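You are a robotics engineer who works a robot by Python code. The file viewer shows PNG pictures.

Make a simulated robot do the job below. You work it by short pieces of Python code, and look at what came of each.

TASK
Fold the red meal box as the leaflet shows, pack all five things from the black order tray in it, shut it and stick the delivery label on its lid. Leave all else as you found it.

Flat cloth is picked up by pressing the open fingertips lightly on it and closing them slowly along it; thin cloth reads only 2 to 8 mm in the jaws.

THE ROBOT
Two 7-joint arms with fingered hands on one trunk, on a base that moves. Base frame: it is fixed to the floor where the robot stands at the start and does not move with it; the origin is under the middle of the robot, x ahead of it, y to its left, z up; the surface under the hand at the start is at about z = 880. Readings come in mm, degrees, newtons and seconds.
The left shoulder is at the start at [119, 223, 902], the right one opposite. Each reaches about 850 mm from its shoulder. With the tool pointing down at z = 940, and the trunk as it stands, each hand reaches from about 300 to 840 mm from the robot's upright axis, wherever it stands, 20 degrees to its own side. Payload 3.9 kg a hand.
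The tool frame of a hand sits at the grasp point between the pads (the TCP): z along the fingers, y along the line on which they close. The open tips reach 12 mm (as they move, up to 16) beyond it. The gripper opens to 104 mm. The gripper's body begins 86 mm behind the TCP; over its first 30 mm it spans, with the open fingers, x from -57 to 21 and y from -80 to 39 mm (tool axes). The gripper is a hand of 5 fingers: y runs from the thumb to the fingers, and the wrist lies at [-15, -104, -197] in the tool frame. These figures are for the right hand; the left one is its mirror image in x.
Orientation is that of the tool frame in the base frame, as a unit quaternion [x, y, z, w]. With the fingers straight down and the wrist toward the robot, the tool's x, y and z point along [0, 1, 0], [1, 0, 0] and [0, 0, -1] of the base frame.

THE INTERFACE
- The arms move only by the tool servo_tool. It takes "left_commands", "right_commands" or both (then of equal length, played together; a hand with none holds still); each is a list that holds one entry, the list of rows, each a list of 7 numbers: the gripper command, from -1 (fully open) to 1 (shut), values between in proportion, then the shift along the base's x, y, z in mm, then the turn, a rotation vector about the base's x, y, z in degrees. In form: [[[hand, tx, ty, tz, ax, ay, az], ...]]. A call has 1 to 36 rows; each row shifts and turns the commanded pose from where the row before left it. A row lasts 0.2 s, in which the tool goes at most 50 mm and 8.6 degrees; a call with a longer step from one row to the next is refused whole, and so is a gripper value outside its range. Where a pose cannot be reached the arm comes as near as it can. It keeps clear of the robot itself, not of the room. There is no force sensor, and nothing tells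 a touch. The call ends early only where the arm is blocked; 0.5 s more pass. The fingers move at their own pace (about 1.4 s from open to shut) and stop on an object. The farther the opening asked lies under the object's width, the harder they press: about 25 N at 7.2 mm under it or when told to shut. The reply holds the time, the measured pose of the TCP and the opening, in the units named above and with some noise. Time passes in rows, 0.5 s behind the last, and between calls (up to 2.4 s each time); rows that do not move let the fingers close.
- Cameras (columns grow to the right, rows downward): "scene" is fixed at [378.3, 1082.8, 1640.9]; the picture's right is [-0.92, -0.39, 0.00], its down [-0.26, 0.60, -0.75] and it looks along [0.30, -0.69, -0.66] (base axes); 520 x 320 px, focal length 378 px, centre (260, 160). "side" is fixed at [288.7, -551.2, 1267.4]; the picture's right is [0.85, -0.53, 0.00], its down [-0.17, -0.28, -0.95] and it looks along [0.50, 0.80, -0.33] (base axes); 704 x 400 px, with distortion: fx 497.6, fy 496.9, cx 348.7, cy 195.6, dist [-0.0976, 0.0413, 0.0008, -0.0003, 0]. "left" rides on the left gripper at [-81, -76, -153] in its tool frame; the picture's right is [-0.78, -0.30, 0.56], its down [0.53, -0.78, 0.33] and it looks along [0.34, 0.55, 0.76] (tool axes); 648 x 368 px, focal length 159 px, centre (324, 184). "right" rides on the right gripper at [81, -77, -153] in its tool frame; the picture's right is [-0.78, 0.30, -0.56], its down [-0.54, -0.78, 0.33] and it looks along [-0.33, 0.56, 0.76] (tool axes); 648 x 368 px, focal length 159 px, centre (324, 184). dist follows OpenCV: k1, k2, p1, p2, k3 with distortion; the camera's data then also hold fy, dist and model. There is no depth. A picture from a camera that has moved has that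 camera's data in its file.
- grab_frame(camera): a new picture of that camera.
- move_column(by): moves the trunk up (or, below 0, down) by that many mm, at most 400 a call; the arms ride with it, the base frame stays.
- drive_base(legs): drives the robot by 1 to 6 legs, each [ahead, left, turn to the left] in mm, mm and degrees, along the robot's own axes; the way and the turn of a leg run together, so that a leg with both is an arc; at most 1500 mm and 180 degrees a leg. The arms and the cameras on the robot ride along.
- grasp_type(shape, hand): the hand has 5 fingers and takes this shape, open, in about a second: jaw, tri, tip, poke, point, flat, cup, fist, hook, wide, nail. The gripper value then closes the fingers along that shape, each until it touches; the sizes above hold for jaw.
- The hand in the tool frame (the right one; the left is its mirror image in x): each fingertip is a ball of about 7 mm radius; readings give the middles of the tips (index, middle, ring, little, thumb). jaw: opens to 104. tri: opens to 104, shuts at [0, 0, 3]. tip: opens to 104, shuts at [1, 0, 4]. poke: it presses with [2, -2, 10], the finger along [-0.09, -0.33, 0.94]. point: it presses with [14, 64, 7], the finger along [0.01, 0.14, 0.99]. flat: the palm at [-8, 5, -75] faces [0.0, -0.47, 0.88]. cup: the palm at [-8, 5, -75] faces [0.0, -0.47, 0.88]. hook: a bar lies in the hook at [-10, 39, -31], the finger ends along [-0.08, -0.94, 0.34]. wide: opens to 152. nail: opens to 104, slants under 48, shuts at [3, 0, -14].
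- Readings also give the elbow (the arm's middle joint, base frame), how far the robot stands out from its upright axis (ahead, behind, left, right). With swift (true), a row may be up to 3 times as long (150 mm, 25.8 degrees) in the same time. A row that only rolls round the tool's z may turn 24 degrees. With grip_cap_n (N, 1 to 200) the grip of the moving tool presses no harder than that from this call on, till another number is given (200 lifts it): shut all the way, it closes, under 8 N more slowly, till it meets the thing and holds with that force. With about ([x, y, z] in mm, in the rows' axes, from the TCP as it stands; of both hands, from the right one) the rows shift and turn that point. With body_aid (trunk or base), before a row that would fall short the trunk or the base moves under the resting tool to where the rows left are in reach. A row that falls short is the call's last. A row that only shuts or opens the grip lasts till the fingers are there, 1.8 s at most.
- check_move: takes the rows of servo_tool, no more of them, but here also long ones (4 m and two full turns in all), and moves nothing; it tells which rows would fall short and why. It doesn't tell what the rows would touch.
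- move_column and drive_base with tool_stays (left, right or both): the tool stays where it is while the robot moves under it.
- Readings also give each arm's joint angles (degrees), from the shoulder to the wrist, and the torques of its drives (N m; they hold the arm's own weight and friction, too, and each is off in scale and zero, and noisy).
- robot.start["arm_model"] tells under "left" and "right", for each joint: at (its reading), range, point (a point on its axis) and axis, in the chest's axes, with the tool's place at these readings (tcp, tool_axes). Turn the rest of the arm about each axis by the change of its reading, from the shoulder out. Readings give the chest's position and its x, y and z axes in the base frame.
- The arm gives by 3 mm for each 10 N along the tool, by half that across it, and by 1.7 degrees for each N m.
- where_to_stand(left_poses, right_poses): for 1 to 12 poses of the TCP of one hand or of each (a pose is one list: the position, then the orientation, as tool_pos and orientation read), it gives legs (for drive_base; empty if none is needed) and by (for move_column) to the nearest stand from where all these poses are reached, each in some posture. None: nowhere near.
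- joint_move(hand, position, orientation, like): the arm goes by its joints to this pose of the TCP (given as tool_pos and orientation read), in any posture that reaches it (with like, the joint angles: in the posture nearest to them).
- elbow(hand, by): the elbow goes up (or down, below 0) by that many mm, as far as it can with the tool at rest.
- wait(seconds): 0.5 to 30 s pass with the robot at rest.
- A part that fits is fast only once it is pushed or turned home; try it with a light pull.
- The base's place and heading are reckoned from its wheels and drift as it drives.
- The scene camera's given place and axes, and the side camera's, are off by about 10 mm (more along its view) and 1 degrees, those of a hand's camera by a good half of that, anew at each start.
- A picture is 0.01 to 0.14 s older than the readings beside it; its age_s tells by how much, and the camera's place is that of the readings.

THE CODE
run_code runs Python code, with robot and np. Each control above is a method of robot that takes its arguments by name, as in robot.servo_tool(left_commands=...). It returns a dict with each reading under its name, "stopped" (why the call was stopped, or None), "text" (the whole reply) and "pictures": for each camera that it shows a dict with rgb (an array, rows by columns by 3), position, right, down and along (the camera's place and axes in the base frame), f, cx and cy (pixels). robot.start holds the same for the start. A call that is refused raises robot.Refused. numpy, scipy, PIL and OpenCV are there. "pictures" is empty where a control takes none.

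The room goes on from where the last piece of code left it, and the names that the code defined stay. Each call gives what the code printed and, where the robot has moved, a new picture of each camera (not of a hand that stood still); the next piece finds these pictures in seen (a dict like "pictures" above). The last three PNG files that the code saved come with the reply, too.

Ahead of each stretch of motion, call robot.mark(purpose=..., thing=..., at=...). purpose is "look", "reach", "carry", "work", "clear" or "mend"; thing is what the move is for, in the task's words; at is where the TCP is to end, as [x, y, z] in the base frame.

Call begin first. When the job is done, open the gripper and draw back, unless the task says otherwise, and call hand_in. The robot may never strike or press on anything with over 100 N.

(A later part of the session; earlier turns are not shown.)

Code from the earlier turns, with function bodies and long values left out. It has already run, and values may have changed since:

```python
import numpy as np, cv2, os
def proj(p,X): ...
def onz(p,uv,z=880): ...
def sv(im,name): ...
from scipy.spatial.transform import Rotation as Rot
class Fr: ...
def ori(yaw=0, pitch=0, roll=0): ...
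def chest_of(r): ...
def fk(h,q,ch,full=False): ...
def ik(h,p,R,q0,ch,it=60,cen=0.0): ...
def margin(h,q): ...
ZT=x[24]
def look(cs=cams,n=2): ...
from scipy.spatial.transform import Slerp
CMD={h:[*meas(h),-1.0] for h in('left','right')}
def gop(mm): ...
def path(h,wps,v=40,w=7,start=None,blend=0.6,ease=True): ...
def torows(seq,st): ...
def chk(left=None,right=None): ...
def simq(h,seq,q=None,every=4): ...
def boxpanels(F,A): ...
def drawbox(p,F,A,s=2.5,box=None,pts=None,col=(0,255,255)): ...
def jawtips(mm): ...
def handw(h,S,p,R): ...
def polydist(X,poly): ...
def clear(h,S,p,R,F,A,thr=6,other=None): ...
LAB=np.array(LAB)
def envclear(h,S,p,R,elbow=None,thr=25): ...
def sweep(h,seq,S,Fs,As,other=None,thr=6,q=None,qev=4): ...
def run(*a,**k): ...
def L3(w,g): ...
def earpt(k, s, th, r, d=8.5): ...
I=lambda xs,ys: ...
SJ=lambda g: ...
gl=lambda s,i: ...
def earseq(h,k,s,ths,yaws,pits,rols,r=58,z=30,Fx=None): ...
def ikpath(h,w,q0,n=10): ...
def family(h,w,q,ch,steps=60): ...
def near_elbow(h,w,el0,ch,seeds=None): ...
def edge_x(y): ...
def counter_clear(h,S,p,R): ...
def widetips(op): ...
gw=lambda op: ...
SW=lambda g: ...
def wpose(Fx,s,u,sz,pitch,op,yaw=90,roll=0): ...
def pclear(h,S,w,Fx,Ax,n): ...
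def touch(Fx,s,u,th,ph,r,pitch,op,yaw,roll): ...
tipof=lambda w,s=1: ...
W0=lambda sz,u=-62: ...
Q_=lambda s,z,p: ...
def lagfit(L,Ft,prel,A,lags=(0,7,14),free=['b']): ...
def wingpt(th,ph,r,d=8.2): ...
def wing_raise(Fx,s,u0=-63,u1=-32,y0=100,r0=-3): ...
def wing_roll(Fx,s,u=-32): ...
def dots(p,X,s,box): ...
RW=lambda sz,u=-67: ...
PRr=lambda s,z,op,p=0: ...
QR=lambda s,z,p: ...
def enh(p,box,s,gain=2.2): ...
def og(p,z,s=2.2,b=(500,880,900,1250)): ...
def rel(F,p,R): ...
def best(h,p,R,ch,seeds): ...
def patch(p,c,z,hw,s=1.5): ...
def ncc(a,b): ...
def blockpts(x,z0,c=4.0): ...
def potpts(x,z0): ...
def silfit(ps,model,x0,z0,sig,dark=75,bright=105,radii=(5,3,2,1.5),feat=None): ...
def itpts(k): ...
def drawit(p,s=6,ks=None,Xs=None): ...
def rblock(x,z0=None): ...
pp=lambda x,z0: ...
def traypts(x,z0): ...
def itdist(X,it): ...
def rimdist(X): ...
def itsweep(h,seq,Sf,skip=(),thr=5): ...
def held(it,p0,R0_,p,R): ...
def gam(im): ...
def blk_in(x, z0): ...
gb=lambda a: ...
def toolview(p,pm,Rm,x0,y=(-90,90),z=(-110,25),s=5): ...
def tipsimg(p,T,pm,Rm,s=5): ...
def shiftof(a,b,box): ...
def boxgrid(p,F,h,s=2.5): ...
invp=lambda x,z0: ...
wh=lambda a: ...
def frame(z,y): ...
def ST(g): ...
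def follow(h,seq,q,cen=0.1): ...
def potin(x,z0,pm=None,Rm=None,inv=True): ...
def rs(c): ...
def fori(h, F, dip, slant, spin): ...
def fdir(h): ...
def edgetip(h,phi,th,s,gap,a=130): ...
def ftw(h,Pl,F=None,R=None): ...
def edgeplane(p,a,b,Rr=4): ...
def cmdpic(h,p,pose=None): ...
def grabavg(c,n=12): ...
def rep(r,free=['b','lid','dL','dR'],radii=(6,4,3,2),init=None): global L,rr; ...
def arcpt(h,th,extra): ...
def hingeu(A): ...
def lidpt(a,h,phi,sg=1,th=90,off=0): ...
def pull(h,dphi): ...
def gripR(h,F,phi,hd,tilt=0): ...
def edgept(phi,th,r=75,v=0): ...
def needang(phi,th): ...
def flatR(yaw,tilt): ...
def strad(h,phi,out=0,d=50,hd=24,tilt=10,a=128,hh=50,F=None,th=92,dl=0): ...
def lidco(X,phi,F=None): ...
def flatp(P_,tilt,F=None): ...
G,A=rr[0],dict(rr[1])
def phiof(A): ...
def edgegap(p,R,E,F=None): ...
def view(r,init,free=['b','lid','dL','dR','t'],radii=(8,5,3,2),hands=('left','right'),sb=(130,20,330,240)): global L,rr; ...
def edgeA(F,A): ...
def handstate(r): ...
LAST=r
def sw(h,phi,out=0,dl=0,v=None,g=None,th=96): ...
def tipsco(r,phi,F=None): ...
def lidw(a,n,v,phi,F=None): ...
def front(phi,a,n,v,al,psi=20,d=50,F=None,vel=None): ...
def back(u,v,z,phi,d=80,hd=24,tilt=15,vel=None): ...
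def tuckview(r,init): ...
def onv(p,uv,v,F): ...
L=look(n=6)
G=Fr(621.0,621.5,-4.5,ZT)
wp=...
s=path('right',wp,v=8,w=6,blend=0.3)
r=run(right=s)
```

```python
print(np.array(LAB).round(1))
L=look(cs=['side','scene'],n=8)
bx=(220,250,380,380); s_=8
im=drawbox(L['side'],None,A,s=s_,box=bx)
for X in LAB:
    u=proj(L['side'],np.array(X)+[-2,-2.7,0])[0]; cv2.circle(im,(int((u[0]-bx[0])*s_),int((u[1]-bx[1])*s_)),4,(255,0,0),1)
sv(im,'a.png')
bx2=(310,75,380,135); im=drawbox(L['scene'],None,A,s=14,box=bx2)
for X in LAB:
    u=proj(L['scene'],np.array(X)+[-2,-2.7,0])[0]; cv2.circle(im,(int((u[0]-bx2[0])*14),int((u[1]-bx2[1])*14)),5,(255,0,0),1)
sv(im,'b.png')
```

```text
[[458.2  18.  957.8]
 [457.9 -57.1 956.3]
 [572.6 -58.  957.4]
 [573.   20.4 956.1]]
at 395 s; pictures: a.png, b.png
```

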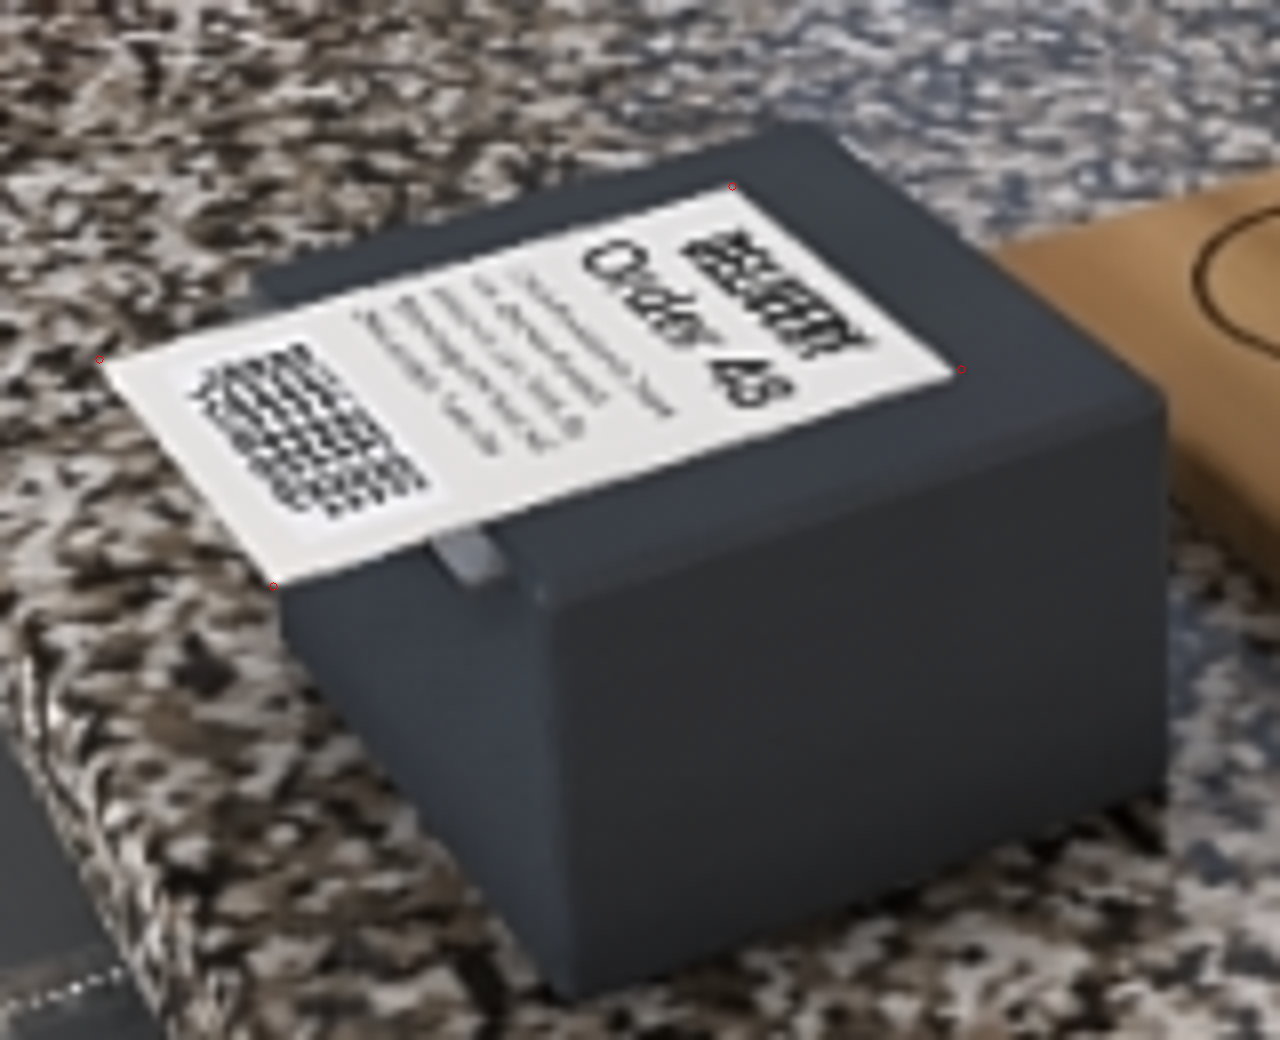

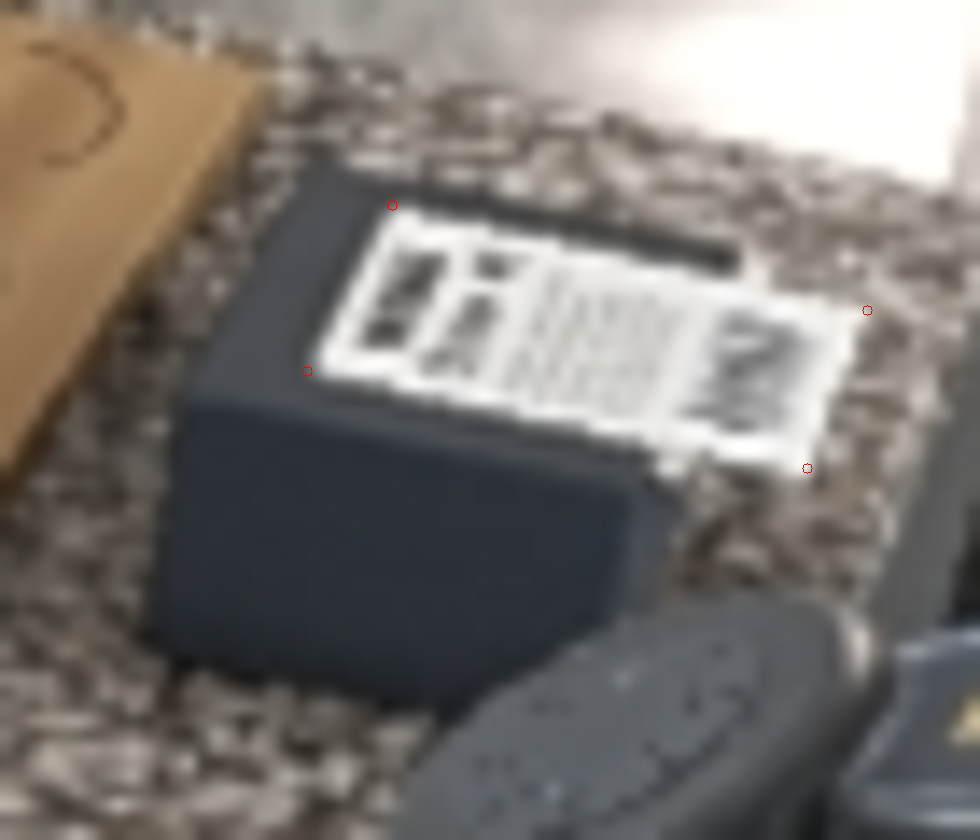

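```python
p_=L['side']
for nm,uv,z in (('bar front near',(470,583),954.5),('bar front at label',(430,545),954.5),('bar rear',(505,570),954.5),('disp front corner',(545,595),954),('lab FR',(275,587),957),('lab FL',(100,363),957),('lab BR',(958,374),957),('lab BL',(732,190),957)):
    print(nm,onz(p_,np.array([220+uv[0]/8,250+uv[1]/8]),z).round(1))
ch=chest_of(LAST)
def trace(h,s,q=None,every=3):
    q=np.array(LAST[h+'_joint angles']) if q is None else q
    for i,(p,R,g) in enumerate(s):
        q2,e,a=ik(h,p,R,q,ch,it=12,cen=0.15); dq=np.abs(q2-q).max(); q=q2
        if i%every==0 or i==len(s)-1 or e>2 or dq>22: print(i,p.round(0),q.round(0),'dq',round(dq),'e',round(e,1),'elb',fk(h,q,ch,True)[2][3].round(0))
    return q
up=(CMD['right'][0]+[-5,0,35],None,None)
for yaw,pit in ((0,80),(-12,80)):
    pre=(np.array([425,-22,957.]),ori(yaw,pit),gop(28))
    s=path('right',[up,(np.array([545,480,1040.]),ori(18,40),None),(np.array([480,150,1010.]),ori(yaw,68),gop(28)),pre],v=46,w=8)
    print('yaw',yaw,len(s)); trace('right',s)
```

```text
bar front near [[481.5 -71.2 954.5]]
bar front at label [[480.8 -58.6 954.5]]
bar rear [[487.3 -70.8 954.5]]
disp front corner [[489.7 -79.2 954. ]]
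lab FR [[455.8 -61.  957. ]]
lab FL [[456.3  15.6 957. ]]
lab BR [[569.9 -60.9 957. ]]
lab BL [[569.6  15.1 957. ]]
yaw 0 19
0 [542. 695. 975.] [ 49.  16. -82. 127.  -8. -84.  67.] dq 9 e 0.1 elb [ 414.  313. 1017.]
3 [ 543.  583. 1016.] [ 32.  33. -63. 142. -11. -77.  54.] dq 7 e 4.8 elb [328. 228. 990.]
4 [ 544.  541. 1026.] [ 28.  40. -56. 142. -10. -68.  56.] dq 9 e 23.5 elb [ 299.  192. 1001.]
5 [ 544.  498. 1035.] [ 22.  50. -49. 142. -10. -56.  60.] dq 11 e 34.4 elb [ 263.  149. 1028.]
6 [ 540.  456. 1038.] [ 11.  61. -41. 142. -19. -45.  71.] dq 11 e 36.5 elb [ 214.  113. 1064.]
7 [ 532.  413. 1034.] [ -6.  70. -29. 142. -38. -39.  91.] dq 20 e 30.4 elb [ 169.   90. 1107.]
8 [ 523.  370. 1030.] [-27.  82. -17. 142. -59. -46. 115.] dq 24 e 18.9 elb [ 159.   71. 1174.]
9 [ 515.  328. 1026.] [-21.  97. -35. 142. -69. -63. 131.] dq 17 e 4.1 elb [ 192.   67. 1251.]
12 [ 490.  200. 1015.] [  1. 102. -69. 126. -87. -81. 156.] dq 7 e 0.1 elb [ 172.   70. 1276.]
15 [457.  78. 988.] [ -0.  95. -76. 103. -90. -97. 170.] dq 6 e 13.9 elb [ 170.   67. 1240.]
16 [444.  38. 975.] [  10.   92.  -88.   97.  -90. -101.  170.] dq 12 e 29.9 elb [ 167.   66. 1222.]
17 [431.  -2. 963.] [ -12.   89.  -68.   91.  -88. -105.  170.] dq 22 e 47.8 elb [ 168.   67. 1205.]
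18 [425. -22. 957.] [ -60.   84.  -15.   88.  -92. -102.  170.] dq 53 e 52.8 elb [ 143.   70. 1193.]
yaw -12 19
0 [542. 695. 975.] [ 49.  16. -82. 127.  -8. -84.  67.] dq 9 e 0.1 elb [ 414.  313. 1017.]
3 [ 543.  583. 1016.] [ 32.  33. -63. 142. -11. -77.  54.] dq 7 e 4.8 elb [328. 228. 990.]
4 [ 544.  541. 1026.] [ 28.  40. -56. 142. -10. -68.  56.] dq 9 e 23.5 elb [ 299.  192. 1001.]
5 [ 544.  498. 1035.] [ 22.  50. -49. 142. -10. -56.  60.] dq 11 e 34.4 elb [ 263.  149. 1028.]
6 [ 540.  456. 1038.] [ 12.  60. -42. 142. -19. -46.  71.] dq 11 e 38.0 elb [ 216.  116. 1060.]
7 [ 532.  413. 1034.] [ -5.  68. -32. 142. -38. -43.  88.] dq 19 e 34.4 elb [ 171.   95. 1093.]
8 [ 523.  370. 1030.] [-21.  76. -22. 142. -56. -47. 107.] dq 19 e 25.4 elb [ 151.   79. 1141.]
9 [ 515.  328. 1026.] [-27.  90. -27. 142. -66. -63. 123.] dq 16 e 12.9 elb [ 177.   67. 1211.]
12 [ 490.  200. 1015.] [ -3.  98. -65. 131. -77. -86. 144.] dq 9 e 0.1 elb [ 175.   67. 1257.]
15 [457.  78. 988.] [  2.  95. -78. 107. -81. -99. 166.] dq 10 e 0.1 elb [ 169.   66. 1237.]
16 [444.  38. 975.] [  37.   92. -114.   98.  -82. -101.  170.] dq 36 e 6.7 elb [ 162.   67. 1219.]
17 [431.  -2. 963.] [ -63.   85.  -11.   91.  -84. -101.  170.] dq 102 e 17.5 elb [ 144.   70. 1195.]
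18 [425. -22. 957.] [ -64.   94.   -1.   86.  -74. -113.  170.] dq 12 e 145.0 elb [ 194.   67. 1220.]
at 395 s; pictures: none, as the robot has not moved
```

```python
AC=dict(A,lid=90.5,t=88)
def jsweep(h,q0,q1,S,n=16,thr=30,extra=None):
    for t in np.linspace(0,1,n+1):
        q=q0+(q1-q0)*t; o=fk(h,q,ch,True); p,R=o[0],o[1]
        print(round(t,2),p.round(0),'z-axis',R[:,2].round(2),'elb',o[2][3].round(0),clear(h,S,p,R,G,AC,thr),envclear(h,S,p,R,o[2][3],thr), extra(p,R) if extra else '')
q0=np.array(LAST['right_joint angles'])
pu=CMD['right'][0]+[0,-20,55]; Ru=ori(22,40)
qu,e,a=ik('right',pu,Ru,q0,ch,it=30,cen=0.1); print(qu.round(0),e)
for yaw in (0,-10):
    b=best('right',[410,-22,965],ori(yaw,80),ch,[np.array([-15,38,33,53,3,77,49.]),np.array([-15,38,0,70,30,77,20.]),np.array([0,40,-30,70,60,70,20.])]); print(yaw,b)
    b2=best('right',[468,-22,957],ori(yaw,80),ch,[b[1]]); print(b2)
q1=best('right',[410,-22,965],ori(0,80),ch,[np.array([-15,38,33,53,3,77,49.])])[1]
jsweep('right',qu,q1,SJ(gop(50)))
```

```text
[ 39.  18. -78. 131. -25. -81.  62.] 9.755495032862206e-05
0 (np.float64(41.05793692144522), array([-25.,  29.,  53.,  68., -17.,  70.,  65.]), array([ 62., 223., 973.]))
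(np.float64(48.28641851197648), array([-18.,  32.,  47.,  64., -17.,  66.,  61.]), array([ 99., 210., 968.]))
-10 (np.float64(40.40270366063169), array([-26.,  22.,  55.,  78., -17.,  59.,  60.]), array([ 52., 259., 957.]))
(np.float64(47.67932672684496), array([-18.,  25.,  50.,  74., -18.,  55.,  57.]), array([ 90., 246., 949.]))
0.0 [ 545.  677. 1010.] z-axis [ 0.6   0.24 -0.77] elb [374. 305. 982.] thumb-f:17 thumb-lid:22 thumb-t:22  
0.06 [ 581.  672. 1015.] z-axis [ 0.61  0.29 -0.74] elb [358. 301. 971.] thumb-f:27 thumb-lid:20 thumb-t:24  
0.12 [ 617.  657. 1017.] z-axis [ 0.63  0.33 -0.7 ] elb [341. 296. 962.] thumb-lid:21  
0.19 [ 652.  632. 1016.] z-axis [ 0.66  0.36 -0.67] elb [323. 292. 953.] thumb-lid:18  
0.25 [ 683.  598. 1010.] z-axis [ 0.68  0.37 -0.63] elb [305. 287. 946.] thumb-lid:12  
0.31 [ 708.  555. 1001.] z-axis [ 0.71  0.38 -0.59] elb [286. 282. 940.] wrist-f:28 thumb-b:9 thumb-lid:2 wrist-sR:27 wrist-iR:30  
0.38 [726. 505. 990.] z-axis [ 0.75  0.37 -0.55] elb [266. 277. 935.] thumb-b:-7 thumb-lid:-8 thumb-ebR:7 thumb-dR:-2 thumb-sR:6 thumb-iR:1  
0.44 [735. 449. 976.] z-axis [ 0.78  0.35 -0.52] elb [246. 271. 932.] thumb-b:24 thumb-ebR:24 thumb-sR:21  
0.5 [735. 390. 961.] z-axis [ 0.81  0.33 -0.48] elb [226. 266. 930.]   
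0.56 [725. 328. 948.] z-axis [ 0.84  0.3  -0.45] elb [205. 261. 930.] wrist-table:12  
0.62 [704. 265. 936.] z-axis [ 0.87  0.26 -0.41] elb [184. 255. 931.] wrist-table:-8  
0.69 [673. 204. 927.] z-axis [ 0.9   0.22 -0.37] elb [163. 250. 934.] wrist-table:-26  
0.75 [633. 147. 923.] z-axis [ 0.93  0.17 -0.34] elb [142. 245. 938.] wrist-table:-40  
0.81 [586.  94. 924.] z-axis [ 0.95  0.13 -0.3 ] elb [121. 240. 944.] wrist-table:-48 palm-disp:-15 
0.88 [531.  48. 930.] z-axis [ 0.96  0.08 -0.26] elb [101. 235. 952.] wrist-table:-51 palm-disp:-15 
0.94 [472.  10. 942.] z-axis [ 0.97  0.04 -0.22] elb [ 81. 230. 961.] wrist-table:-48 thumb-disp:-10 
1.0 [410. -19. 960.] z-axis [ 0.98  0.01 -0.18] elb [ 62. 226. 971.] wrist-table:-38
at 395 s; pictures: none, as the robot has not moved
```

```python
def chk2(h,s,tag=''):
    st=max(1,int(np.ceil(len(s)/36))); ss=s[st-1::st]+([s[-1]] if len(s)%st else [])
    t=robot.check_move(**{h+'_commands':[torows(ss,CMD[h])[:36]]})['text']; print(tag,len(s),t.split('\n')[0][:420])
def arcpath(zs,pits,yaws,rad,gy=0):
    pts=[(560,650),(600,520),(615,360),(580,200),(500,70)]
    wp=[(CMD['right'][0]+[0,0,30],None,None)]
    for (x,y),z,pi,ya,dr in zip(pts,zs,pits,yaws,rad): wp.append((np.array([x+dr,y,z],float),ori(ya,pi),None))
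    wp.append((np.array([420,-22,962.]),ori(gy,80),gop(28)))
    return path('right',wp,v=46,w=8)
C={'a':arcpath([1030,1050,1060,1055,1040],[38,50,62,70,76],[25,18,10,4,0],[0]*5),
   'b':arcpath([1030,1060,1070,1060,1040],[45,68,80,80,80],[25,15,5,0,0],[0,10,10,0,0]),
   'c':arcpath([1030,1040,1040,1040,1030],[30,30,35,50,70],[30,30,25,15,5],[0]*5)}
for k,s in C.items():
    print(k); trace('right',s,every=3); chk2('right',s,k)
```

```text
a
0 [546. 694. 976.] [ 49.  17. -82. 127.  -7. -84.  67.] dq 9 e 0.1 elb [ 416.  311. 1019.]
3 [ 578.  592. 1039.] [ 32.  33. -61. 138. -17. -68.  57.] dq 7 e 0.1 elb [330. 227. 991.]
6 [ 605.  461. 1054.] [ 11.  50. -37. 138. -28. -44.  69.] dq 9 e 0.0 elb [ 225.  148. 1017.]
9 [ 608.  327. 1059.] [-18.  46.   1. 131. -45. -17.  86.] dq 14 e 0.0 elb [ 115.  160. 1008.]
12 [ 576.  197. 1054.] [-25.  29.  29. 119. -36.  14.  77.] dq 9 e 0.0 elb [ 65. 231. 967.]
15 [ 507.   82. 1040.] [-27.  24.  46. 103. -27.  37.  73.] dq 8 e 0.0 elb [ 51. 251. 962.]
18 [432.  -8. 974.] [-23.  27.  54.  74. -22.  65.  68.] dq 12 e 0.0 elb [ 70. 236. 962.]
19 [420. -22. 962.] [-22.  29.  55.  67. -21.  70.  66.] dq 7 e 0.0 elb [ 76. 227. 965.]
a 20 every row is in reach
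b
0 [545. 695. 975.] [ 49.  17. -82. 126.  -7. -84.  67.] dq 9 e 0.1 elb [ 415.  312. 1018.]
3 [ 570.  623. 1036.] [ 28.  28. -64. 135. -30. -63.  58.] dq 9 e 0.0 elb [315. 252. 967.]
6 [ 611.  500. 1061.] [  5.  36. -38. 131. -62. -36.  83.] dq 11 e 0.0 elb [208. 210. 958.]
9 [ 622.  366. 1069.] [ -7.  46. -21. 124. -92. -36. 122.] dq 14 e 0.0 elb [158. 166. 993.]
12 [ 590.  237. 1062.] [-21.  76. -19. 119. -91. -63. 146.] dq 10 e 0.0 elb [ 151.   80. 1139.]
15 [ 530.  118. 1047.] [ -9.  96. -53. 107. -88. -90. 169.] dq 13 e 0.1 elb [ 181.   67. 1247.]
16 [ 506.   81. 1040.] [ 21.  96. -85. 104. -90. -91. 170.] dq 32 e 12.1 elb [ 162.   67. 1243.]
17 [ 482.   49. 1022.] [ 28.  95. -96. 101. -90. -96. 170.] dq 11 e 24.4 elb [ 159.   67. 1236.]
18 [457.  21. 998.] [  39.   93. -112.   96.  -90. -100.  170.] dq 16 e 36.5 elb [ 160.   67. 1223.]
19 [432.  -8. 974.] [  42.   91. -121.   92.  -88. -106.  170.] dq 9 e 50.3 elb [ 167.   67. 1212.]
20 [420. -22. 962.] [ -24.   89.  -57.   89.  -88. -107.  170.] dq 66 e 57.4 elb [ 165.   68. 1201.]
b 21 every row is in reach
c
0 [546. 694. 976.] [ 49.  17. -82. 127.  -7. -84.  67.] dq 9 e 0.1 elb [ 415.  311. 1019.]
3 [ 578.  593. 1034.] [ 47.  37. -62. 137.  11. -69.  53.] dq 8 e 0.0 elb [ 374.  206. 1046.]
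6 [ 605.  463. 1040.] [ 39.  62. -49. 135.  24. -45.  49.] dq 9 e 0.0 elb [ 279.  107. 1107.]
9 [ 608.  330. 1040.] [  7.  87. -26. 128.  -5. -15.  84.] dq 30 e 0.1 elb [ 186.   67. 1205.]
10 [ 599.  286. 1040.] [ 14.  97. -42. 126. -61. -20. 143.] dq 59 e 0.0 elb [ 173.   68. 1258.]
12 [ 577.  200. 1039.] [ 41. 102. -78. 120. -90. -34. 170.] dq 23 e 3.9 elb [ 137.   71. 1268.]
13 [ 556.  161. 1037.] [ 28. 104. -75. 117. -90. -51. 170.] dq 17 e 10.0 elb [ 143.   73. 1284.]
14 [ 532.  123. 1034.] [ 17. 104. -74. 114. -90. -67. 170.] dq 16 e 16.0 elb [ 154.   73. 1288.]
15 [ 509.   85. 1030.] [ 14. 102. -78. 110. -90. -79. 170.] dq 13 e 22.9 elb [ 158.   70. 1277.]
16 [ 484.   52. 1016.] [ 13.  99. -82. 104. -90. -89. 170.] dq 10 e 30.7 elb [ 162.   68. 1260.]
17 [458.  22. 995.] [ 17.  95. -91.  98. -90. -97. 170.] dq 9 e 39.4 elb [ 163.   67. 1237.]
18 [433.  -7. 973.] [  37.   91. -116.   92.  -89. -104.  170.] dq 25 e 50.7 elb [ 164.   67. 1215.]
19 [420. -22. 962.] [ -30.   88.  -51.   89.  -88. -107.  170.] dq 67 e 57.2 elb [ 164.   68. 1201.]
c 20 every row is in reach
at 395 s; pictures: scene, side
```

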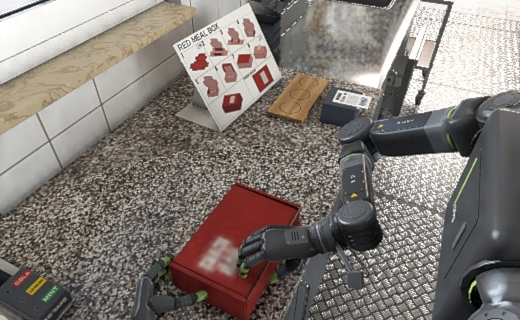

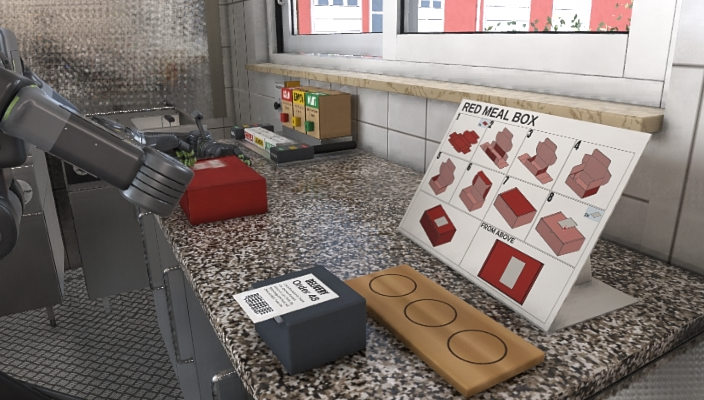

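```python
p0,R0_,g0=CMD['right']
s=[[p0+[0,0,-2.5],R0_,g0],[p0+[0,0,-2.5],R0_,g0],[p0+[-1,0,3],R0_,g0],[p0+[-2,-1,16],R0_,g0],[p0+[-2,-4,34],R0_,g0]]
robot.mark(purpose='clear',thing='lid of the red meal box',at=s[-1][0].tolist())
r=run(right=s)
L=look(n=4)
bx=(300,150,520,368); sv(gam(drawbox(L['left'],None,A,s=5,box=bx).astype(float)),'a.png')
sv(gam(drawbox(L['right'],None,A,s=4.5,box=(215,150,495,368)).astype(float)),'b.png')
sv(gam(drawbox(L['side'],None,A,s=8,box=(160,130,290,240)).astype(float)),'c.png')
```

```text
t 396.5 stopped: None
  left [680.6 745.7 937.9] err [-0.14 -0.76 -1.4 ] rot [-0.2 -0.3 -0.2] jaw 88.4 q [ 37.  32. -31.  60. 125. -71. -14.] elb [ 382.  997. 1010.]
  right [542.6 692.6 990.1] err [-0.19 -0.46  1.07] rot [0.2 0.1 0.2] jaw 50.7 q [ 58.  18. -88. 129.  -3. -86.  74.] elb [ 444.  305. 1056.]
at 397 s; pictures: scene, right, side, a.png, b.png, c.png
```

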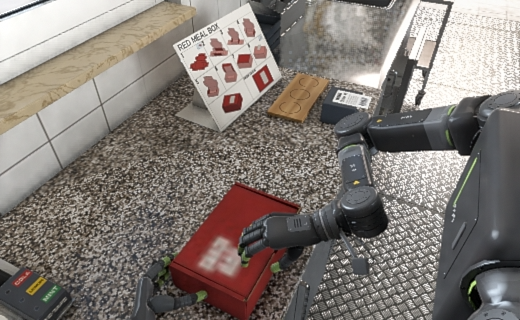

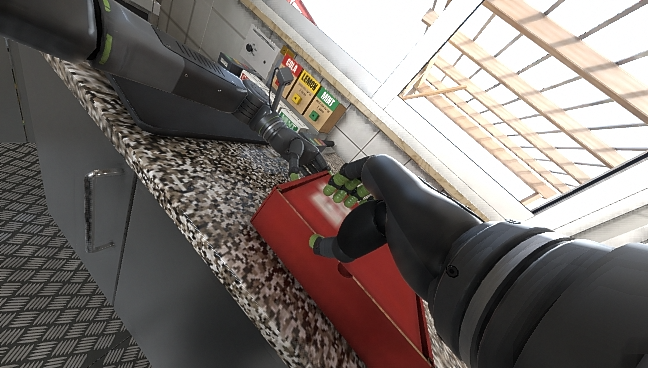

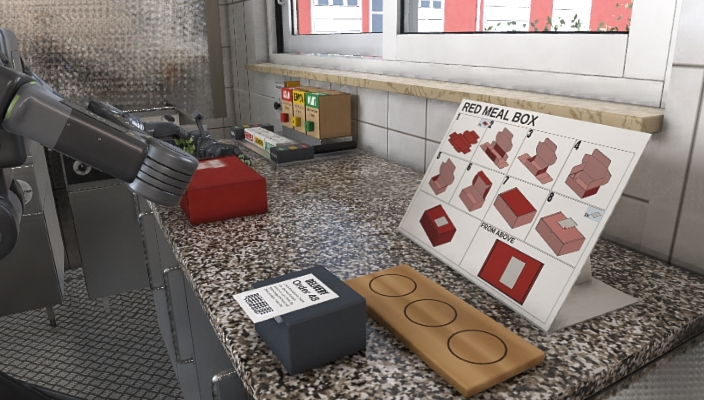

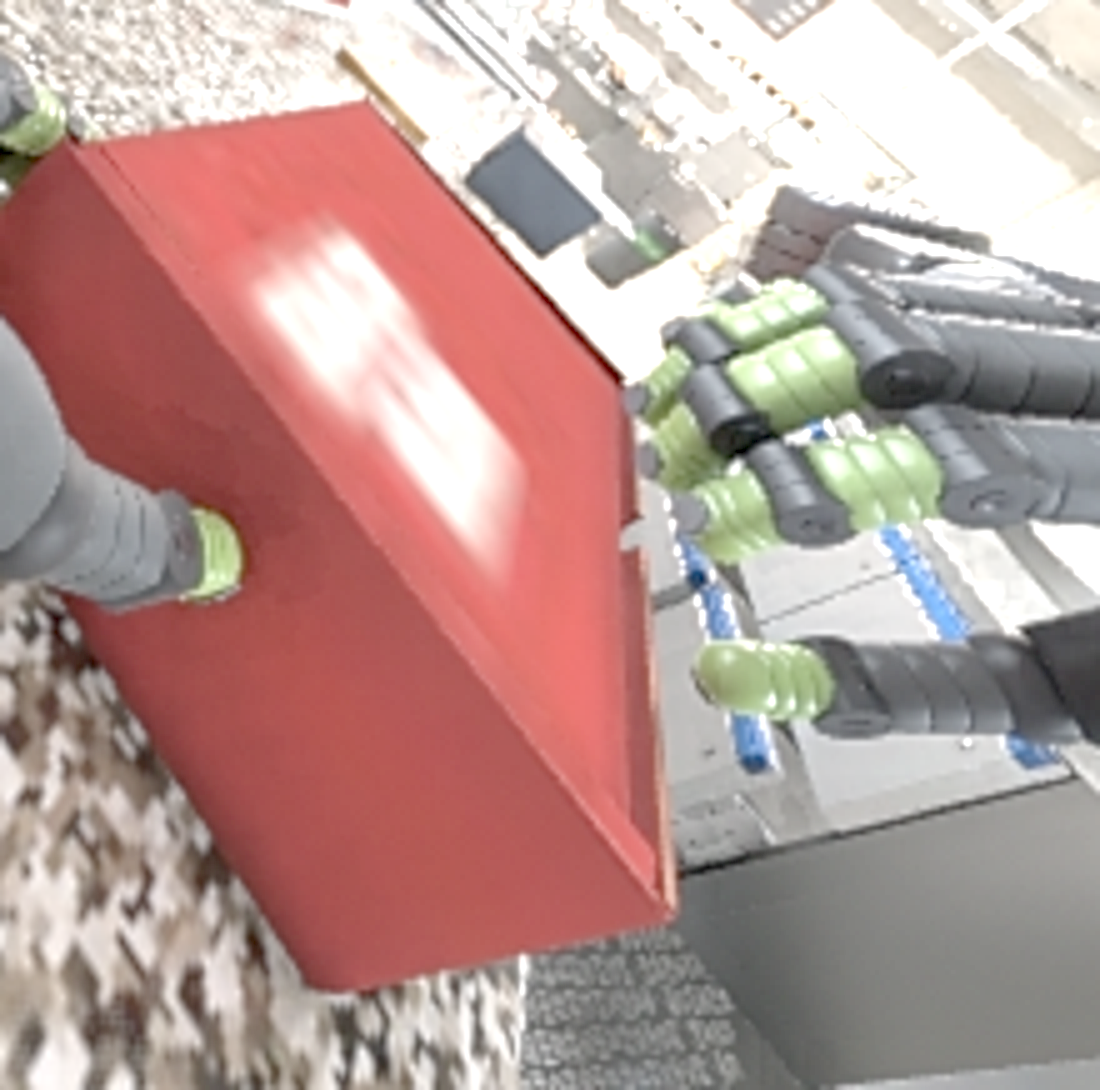

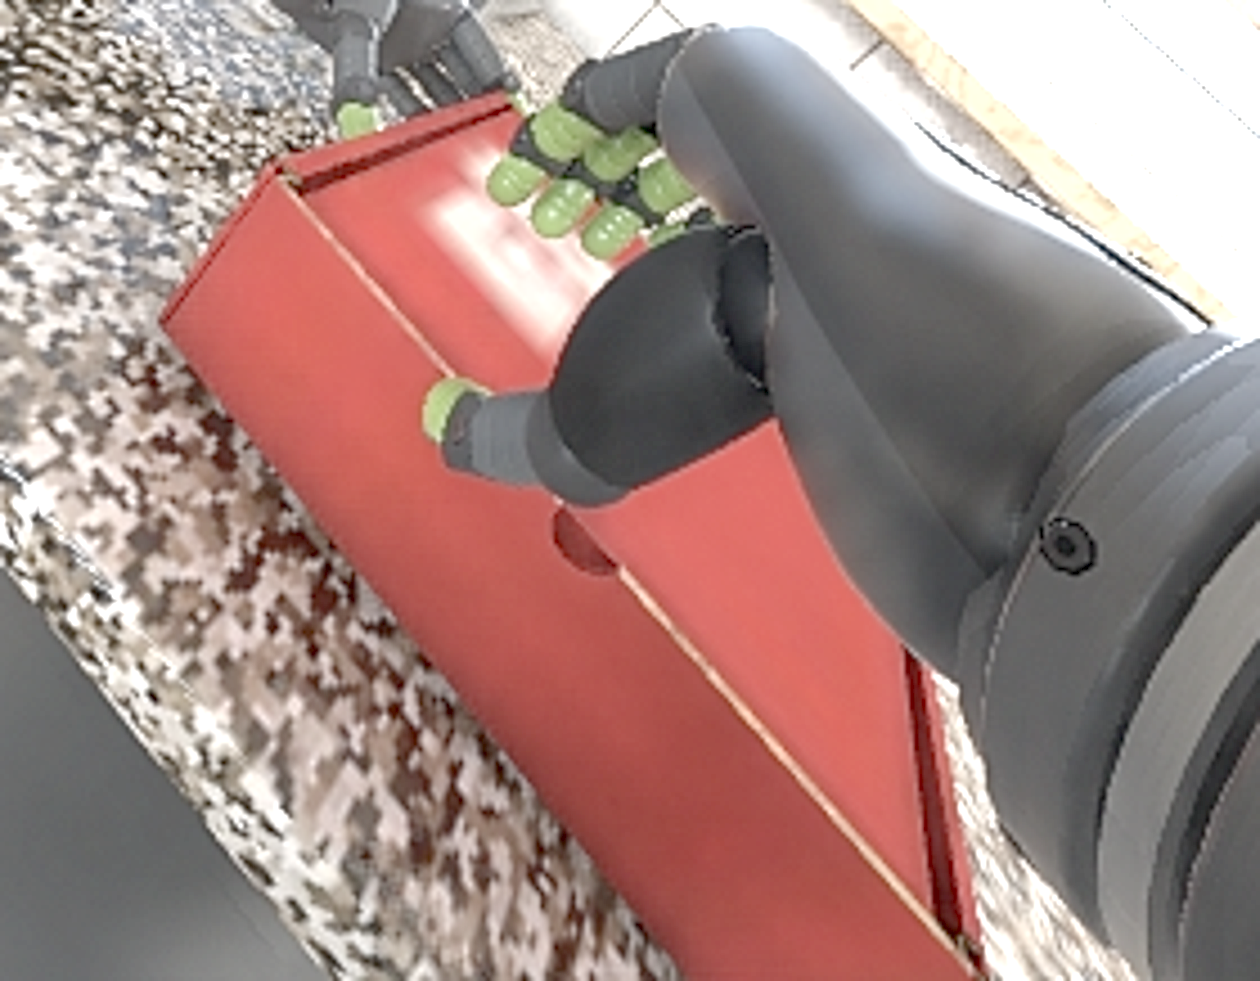

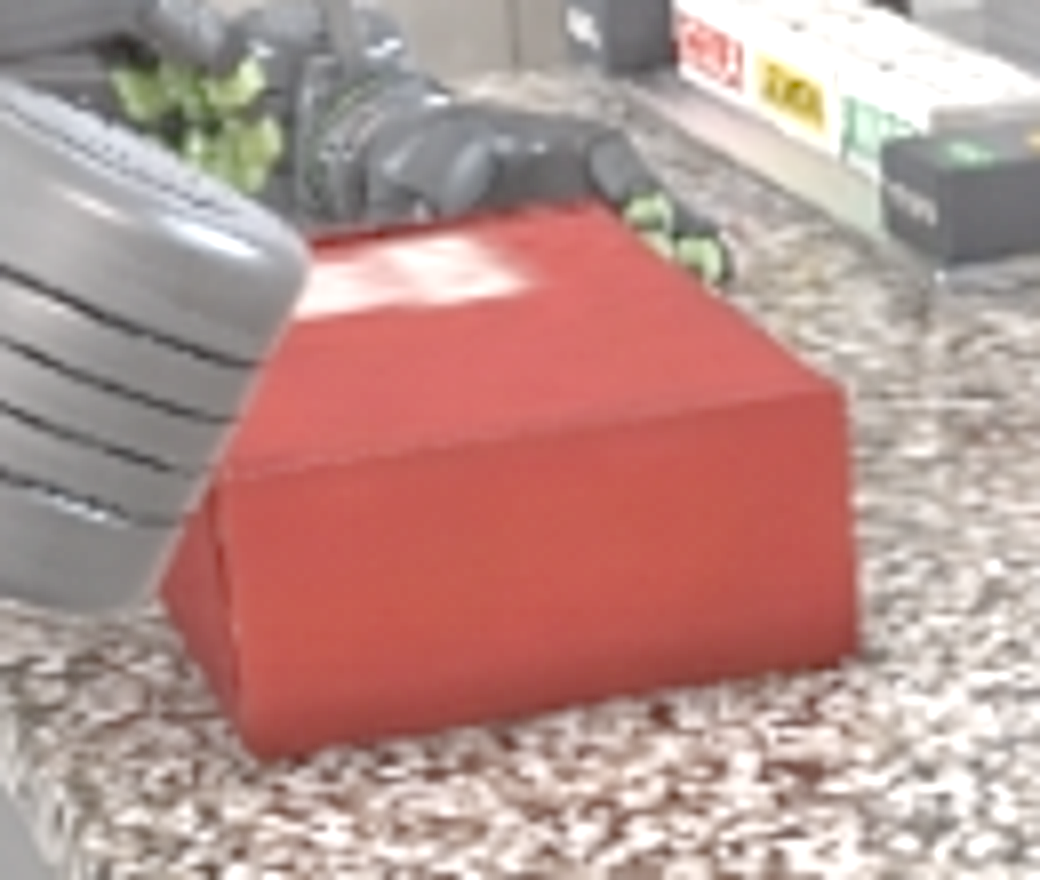

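```python
G=Fr(620.0,622.0,-4.4,ZT); A.update(lid=91.3,t=86); AC=dict(A)
wp=[(np.array([562,650,1030.]),ori(25,38),None),(np.array([600,520,1050.]),ori(18,50),None),(np.array([615,360,1060.]),ori(10,62),None),(np.array([575,200,1058.]),ori(4,70),gop(40)),
    (np.array([485,70,1040.]),ori(0,76),gop(30)),(np.array([422,0,990.]),ori(0,80),gop(28)),(np.array([426,-22,957.5]),ori(0,80),gop(28),30)]
sr=path('right',wp,v=46,w=8)
sweep('right',sr,SJ,G,A,thr=20,qev=4); chk2('right',sr)
def lpin(u,v,z,yaw=-70,pit=8,d=22,vel=None):
    R=ori(G.a+yaw,pit); w=(G.w([u,v,z]),R,gop(d)); return w+(vel,) if vel else w
for yaw in (-60,-75,-90):
    hv=lpin(52,85,150,yaw)
    wl=[(CMD['left'][0]+G.R@[10,10,8],None,None,20),(CMD['left'][0]+G.R@[10,12,75],Slerp([0,1],Rot.from_matrix([CMD['left'][1],hv[1]]))(0.25).as_matrix(),gop(70)),hv]
    sl=path('left',wl,v=36,w=8); print('yaw',yaw,len(sl))
    q=sweep('left',sl,SJ,G,A,thr=8,qev=6); simq('left',path('left',[lpin(52,0,95,yaw),lpin(-45,0,92,yaw)],start=sl[-1]),q,every=99)
```

```text
0 [ 550.  678. 1004.] [ 51.  20. -81. 131.  -8. -84.  67.]  thumb-f:13 thumb-lid:20 thumb-t:20 
3 [ 588.  560. 1044.] [ 31.  39. -59. 139. -20. -63.  61.]   
4 [ 599.  517. 1050.] [ 24.  45. -51. 139. -23. -55.  64.]   
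8 [ 610.  340. 1060.] [-16.  51.  -4. 132. -49. -23.  92.]   
12 [ 555.  171. 1054.] [-27.  26.  35. 117. -37.  20.  79.]   
16 [ 452.   34. 1014.] [-26.  23.  55.  91. -26.  53.  73.]   thumb-disp:24
17 [430.   6. 993.]   wrist-table:-5 thumb-disp:21
18 [425. -14. 970.]   wrist-table:-30 thumb-disp:23
19 [426. -22. 958.] [-20.  29.  54.  66. -22.  71.  66.]  wrist-table:-42 thumb-disp:22
 20 right hand would fall short: row 15, 16, 17, 18, 19 (row 15: joint 7 at its end (1 is at the shoulder); short by 21.0 mm and 1.0 degrees; another posture of the arm reaches the last pose; with body_aid the robot looks for a place from which the rows are in reach)
yaw -60 12
0 [687. 752. 945.] [ 36.  28. -23.  58. 117. -76. -11.]  idx-b:6 mid-b:8 
6 [ 686.  735. 1021.] [ 48.  35. -30.  81.  97. -76. -14.]   
11 [ 678.  703. 1031.] [ 61.  40. -51.  99.  81. -67. -15.]   
0 [ 677.  686. 1020.] [ 61.  38. -53.  99.  79. -65. -14.] 0.0 0.0 elb [ 439. 1023. 1108.]
5 [575. 625. 973.] [ 56.  39. -63. 118.  61. -60.   9.] 0.0 0.0 elb [ 425. 1024. 1083.]
yaw -75 13
0 [687. 752. 944.] [ 36.  28. -23.  58. 117. -76. -11.]  idx-b:6 mid-b:7 
6 [ 687.  739. 1020.] [ 50.  31. -29.  72. 102. -83. -23.]   
12 [ 678.  703. 1031.] [ 62.  36. -50.  90.  92. -74. -35.]   
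0 [ 677.  686. 1020.] [ 62.  35. -52.  90.  91. -72. -34.] 0.0 0.0 elb [ 451. 1008. 1109.]
5 [575. 625. 973.] [ 56.  37. -60. 112.  77. -61. -15.] 0.0 0.0 elb [ 429. 1018. 1082.]
yaw -90 14
0 [687. 752. 944.] [ 36.  28. -23.  58. 117. -76. -11.]  idx-b:5 mid-b:7 
6 [ 688.  742. 1019.] [ 52.  28. -28.  62. 106. -89. -30.]   
12 [ 679.  706. 1030.] [ 64.  32. -48.  78. 101. -84. -51.]   
13 [ 678.  703. 1031.] [ 66.  32. -51.  80. 100. -82. -53.]   
0 [ 677.  686. 1020.] [ 65.  31. -53.  80.  99. -80. -52.] 0.0 0.0 elb [ 467.  987. 1117.]
5 [575. 625. 973.] [ 57.  34. -59. 104.  90. -68. -35.] 0.0 0.0 elb [ 440. 1002. 1082.]
at 397 s; pictures: scene, side
```

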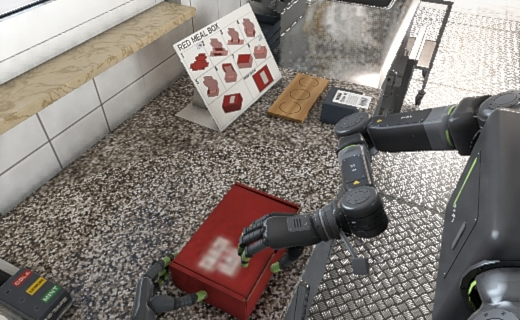

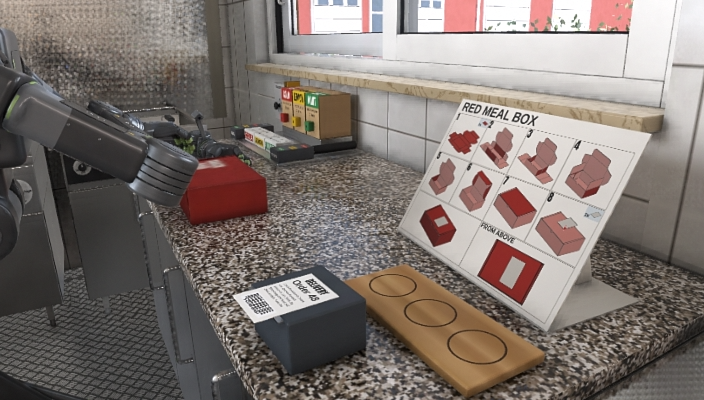

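```python
rng=np.random.default_rng(0)
lo_=np.array(robot.start['arm_model']['right']['range'])[:,0]; hi_=np.array(robot.start['arm_model']['right']['range'])[:,1]
for yaw,pit in ((0,80),(0,70),(10,72),(-10,72)):
    S=[]
    for k in range(40):
        q0=np.array([rng.uniform(-40,40),rng.uniform(10,80),rng.uniform(-80,90),70,rng.uniform(90,160),-65,rng.uniform(-140,-60)])
        q,e,a=ik('right',np.array([468,-22,957.]),ori(yaw,pit),q0,ch,it=60,cen=0.1)
        if e<1 and a<1 and q[5]<0: S.append((round(margin('right',q)),q.round(0).tolist(),fk('right',q,ch,True)[2][3].round(0).tolist()))
    S.sort(reverse=True); print(yaw,pit,S[:2])
HA=np.array([0,0.47,0.88]); HA/=np.linalg.norm(HA)
def probe(s,deg):
    p,R,g=s[-1]; wr=p+R@np.array([-15,-104,-197.]); out=[]
    for t in np.linspace(0,deg,6)[1:]:
        Q=Rot.from_rotvec(R@HA*np.radians(t)).as_matrix(); out.append([wr+Q@(p-wr),Q@R,g])
    return out
print('probe sign check',trace('right',probe(sr,-60),q=np.array([-20,29,54,66,-22,71,66.]),every=9))
def mkp(pits,yaws,zs=(1030,1050,1060,1058,1040),dx=0):
    pts=[(562,650),(600+dx,520),(615+dx,360),(575+dx,200),(485,70)]
    wp=[(np.array([x,y,z],float),ori(ya,pi),gop(d)) for (x,y),z,pi,ya,d in zip(pts,zs,pits,yaws,(50,50,50,40,30))]
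    wp+=[(np.array([422,0,990.]),ori(0,78),gop(28)),(np.array([426,-22,957.5]),ori(0,78),gop(28),30)]
    return path('right',wp,v=46,w=8)
for pm in (20,30,38,46,54):
    s=mkp([30,(30+pm)/2,pm,(pm+72)/2-3,72],[25,18,10,4,0])
    chk2('right',s,'pm %d'%pm); chk2('right',s+probe(s,-100),'   -100'); chk2('right',s+probe(s,135),'   +135')
```

```text
0 80 [(32, [6.0, 21.0, 78.0, 64.0, 117.0, -83.0, -98.0], [205.0, 259.0, 931.0]), (32, [6.0, 21.0, 77.0, 64.0, 118.0, -83.0, -98.0], [203.0, 258.0, 931.0])]
0 70 [(40, [-0.0, 21.0, 73.0, 73.0, 114.0, -75.0, -91.0], [174.0, 257.0, 930.0]), (40, [-0.0, 21.0, 73.0, 73.0, 114.0, -75.0, -91.0], [174.0, 257.0, 930.0])]
10 72 [(29, [1.0, 29.0, 70.0, 59.0, 118.0, -86.0, -94.0], [180.0, 217.0, 952.0]), (28, [2.0, 29.0, 72.0, 59.0, 116.0, -87.0, -94.0], [186.0, 218.0, 952.0])]
-10 72 [(37, [3.0, 14.0, 77.0, 81.0, 110.0, -69.0, -93.0], [190.0, 299.0, 915.0]), (37, [3.0, 14.0, 76.0, 81.0, 110.0, -68.0, -93.0], [190.0, 299.0, 915.0])]
0 [427. -23. 955.] [-20.  28.  55.  66. -24.  73.  55.] dq 11 e 0.0 elb [ 86. 228. 961.]
4 [430. -30. 946.] [-19.  28.  56.  66. -32.  77.  10.] dq 12 e 0.0 elb [ 89. 230. 958.]
probe sign check [-18.74  27.82  56.1   65.97 -32.23  76.89  10.3 ]
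pm 20 20 right hand would fall short: row 15, 16, 17, 18, 19 (row 15: joint 7 at its end (1 is at the shoulder); short by 23.0 mm and 4.0 degrees; another posture of the arm reaches the last pose; with body_aid the robot looks for a place from which the rows are in reach)
   -100 25 right hand would fall short: row 15, 16, 17, 18, 19, 20, 21 (row 15: joint 7 at its end (1 is at the shoulder); short by 23.0 mm and 4.0 degrees; another posture of the arm reaches the last pose; with body_aid the robot looks for a place from which the rows are in reach)
   +135 25 right hand would fall short: row 15, 16, 17, 18, 19, 20, 21, 22, 23, 24, 25 (row 15: joint 7 at its end (1 is at the shoulder); short by 23.0 mm and 4.0 degrees; another posture of the arm reaches the last pose; with body_aid the robot looks for a place from which the rows are in reach)
pm 30 20 right hand would fall short: row 15, 16, 17, 18, 19 (row 15: joint 7 at its end (1 is at the shoulder); short by 24.0 mm and 3.0 degrees; another posture of the arm reaches the last pose; with body_aid the robot looks for a place from which the rows are in reach)
   -100 25 right hand would fall short: row 15, 16, 17, 18, 19, 20, 21 (row 15: joint 7 at its end (1 is at the shoulder); short by 24.0 mm and 3.0 degrees; another posture of the arm reaches the last pose; with body_aid the robot looks for a place from which the rows are in reach)
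   +135 25 right hand would fall short: row 15, 16, 17, 18, 19, 20, 21, 22, 23, 24, 25 (row 15: joint 7 at its end (1 is at the shoulder); short by 24.0 mm and 3.0 degrees; another posture of the arm reaches the last pose; with body_aid the robot looks for a place from which the rows are in reach)
pm 38 20 right hand would fall short: row 15, 16, 17, 18, 19 (row 15: joint 7 at its end (1 is at the shoulder); short by 24.0 mm and 3.0 degrees; another posture of the arm reaches the last pose; with body_aid the robot looks for a place from which the rows are in reach)
   -100 25 right hand would fall short: row 15, 16, 17, 18, 19, 20, 21 (row 15: joint 7 at its end (1 is at the shoulder); short by 24.0 mm and 3.0 degrees; another posture of the arm reaches the last pose; with body_aid the robot looks for a place from which the rows are in reach)
   +135 25 right hand would fall short: row 15, 16, 17, 18, 19, 20, 21, 22, 23, 24, 25 (row 15: joint 7 at its end (1 is at the shoulder); short by 24.0 mm and 3.0 degrees; another posture of the arm reaches the last pose; with body_aid the robot looks for a place from which the rows are in reach)
pm 46 20 right hand would fall short: row 15, 16, 17, 18, 19 (row 15: joint 7 at its end (1 is at the shoulder); short by 23.0 mm and 2.0 degrees; another posture of the arm reaches the last pose; with body_aid the robot looks for a place from which the rows are in reach)
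   -100 25 right hand would fall short: row 15, 16, 17, 18, 19, 20, 21 (row 15: joint 7 at its end (1 is at the shoulder); short by 23.0 mm and 2.0 degrees; another posture of the arm reaches the last pose; with body_aid the robot looks for a place from which the rows are in reach)
   +135 25 right hand would fall short: row 15, 16, 17, 18, 19, 20, 21, 22, 23, 24, 25 (row 15: joint 7 at its end (1 is at the shoulder); short by 23.0 mm and 2.0 degrees; another posture of the arm reaches the last pose; with body_aid the robot looks for a place from which the rows are in reach)
pm 54 20 right hand would fall short: row 15, 16, 17, 18, 19 (row 15: joint 7 at its end (1 is at the shoulder); short by 22.0 mm and 2.0 degrees; another posture of the arm reaches the last pose; with body_aid the robot looks for a place from which the rows are in reach)
   -100 25 right hand would fall short: row 15, 16, 17, 18, 19, 20, 21 (row 15: joint 7 at its end (1 is at the shoulder); short by 22.0 mm and 2.0 degrees; another posture of the arm reaches the last pose; with body_aid the robot looks for a place from which the rows are in reach)
   +135 25 right hand would fall short: row 15, 16, 17, 18, 19, 20, 21, 22, 23, 24, 25 (row 15: joint 7 at its end (1 is at the shoulder); short by 22.0 mm and 2.0 degrees; another posture of the arm reaches the last pose; with body_aid the robot looks for a place from which the rows are in reach)
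at 397 s; pictures: scene, side
```

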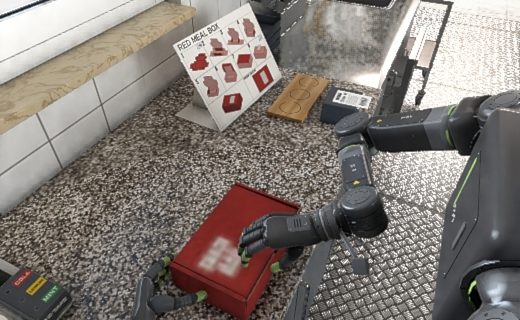

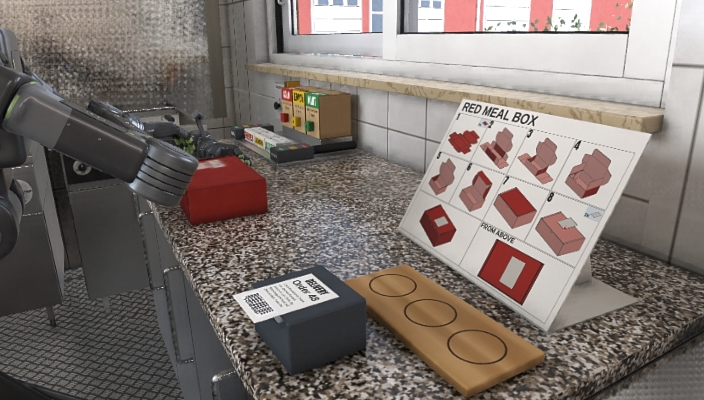

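```python
def short(h,s):
    st=max(1,int(np.ceil(len(s)/36))); ss=s[st-1::st]+([s[-1]] if len(s)%st else [])
    t=robot.check_move(**{h+'_commands':[torows(ss,CMD[h])[:36]]})['text'].split('\n')[0]
    return 'OK' if 'every row' in t else t[t.find('(row'):t.find(';')+32].replace('(1 is at the shoulder)','')
RES={}
for ym in (35,45,55):
  for pm in (28,45):
    s=mkp([30,(30+pm)/2,pm,(pm+70)/2,70],[(30+ym)/2-2,ym,ym,ym*0.65,ym*0.22]); RES[ym,pm]=s
    print(ym,pm,len(s),short('right',s),'| -100',short('right',s+probe(s,-100)),'| +135',short('right',s+probe(s,135)))
trace('right',RES[45,45],every=2)
```

```text
35 28 20 (row 17: joint 2, 5 at its end ; short by 33.0 mm and 4.0 degre | -100 (row 17: joint 2, 5 at its end ; short by 33.0 mm and 4.0 degre | +135 (row 17: joint 2, 5 at its end ; short by 33.0 mm and 4.0 degre
35 45 20 OK | -100 OK | +135 OK
45 28 20 (row 17: joint 2, 5 at its end ; short by 21.0 mm and 3.0 degre | -100 (row 17: joint 2, 5 at its end ; short by 21.0 mm and 3.0 degre | +135 (row 17: joint 2, 5 at its end ; short by 21.0 mm and 3.0 degre
45 45 20 OK | -100 OK | +135 OK
55 28 21 OK | -100 (row 26: joint 7 at its end ; short by 5.0 mm and 19.0 degre | +135 OK
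55 45 21 OK | -100 OK | +135 (row 26: joint 3, 7 at its end ; short by 4.0 mm and 9.0 degree
0 [ 550.  678. 1004.] [ 54.  22. -80. 131.  -0. -80.  66.] dq 8 e 0.1 elb [ 426.  284. 1046.]
2 [ 576.  603. 1037.] [ 52.  42. -68. 135.  15. -55.  53.] dq 13 e 0.0 elb [ 373.  181. 1075.]
4 [ 599.  517. 1050.] [ 50.  62. -63. 130.  32. -25.  40.] dq 15 e 0.0 elb [ 302.  109. 1126.]
6 [ 609.  429. 1056.] [ 69.  78. -86. 124.  50.   0.  26.] dq 22 e 0.0 elb [ 248.   76. 1198.]
7 [ 613.  384. 1058.] [  85.   82. -104.  119.   29.   12.   49.] dq 23 e 0.0 elb [ 228.   70. 1218.]
8 [ 610.  340. 1060.] [ 73.  87. -93. 115.  26.  19.  51.] dq 13 e 0.0 elb [ 199.   67. 1216.]
10 [ 588.  253. 1059.] [ 51.  96. -80. 111.  47.  35.  31.] dq 9 e 0.0 elb [ 155.   67. 1241.]
12 [ 555.  171. 1054.] [ 38. 102. -81. 106.  61.  54.  19.] dq 10 e 0.0 elb [ 138.   71. 1269.]
14 [ 505.   98. 1044.] [ 29. 104. -87. 100.  73.  75.  12.] dq 10 e 0.0 elb [ 138.   73. 1281.]
16 [ 452.   34. 1014.] [ 19.  98. -93.  89.  84.  96.  10.] dq 10 e 0.0 elb [ 156.   68. 1252.]
18 [425. -14. 970.] [  3.  87. -83.  73.  92. 106.  16.] dq 9 e 0.0 elb [ 169.   68. 1193.]
19 [426. -22. 958.] [ -4.  84. -75.  68.  91. 105.  18.] dq 8 e 0.0 elb [ 167.   71. 1176.]
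at 397 s; pictures: scene, side
```

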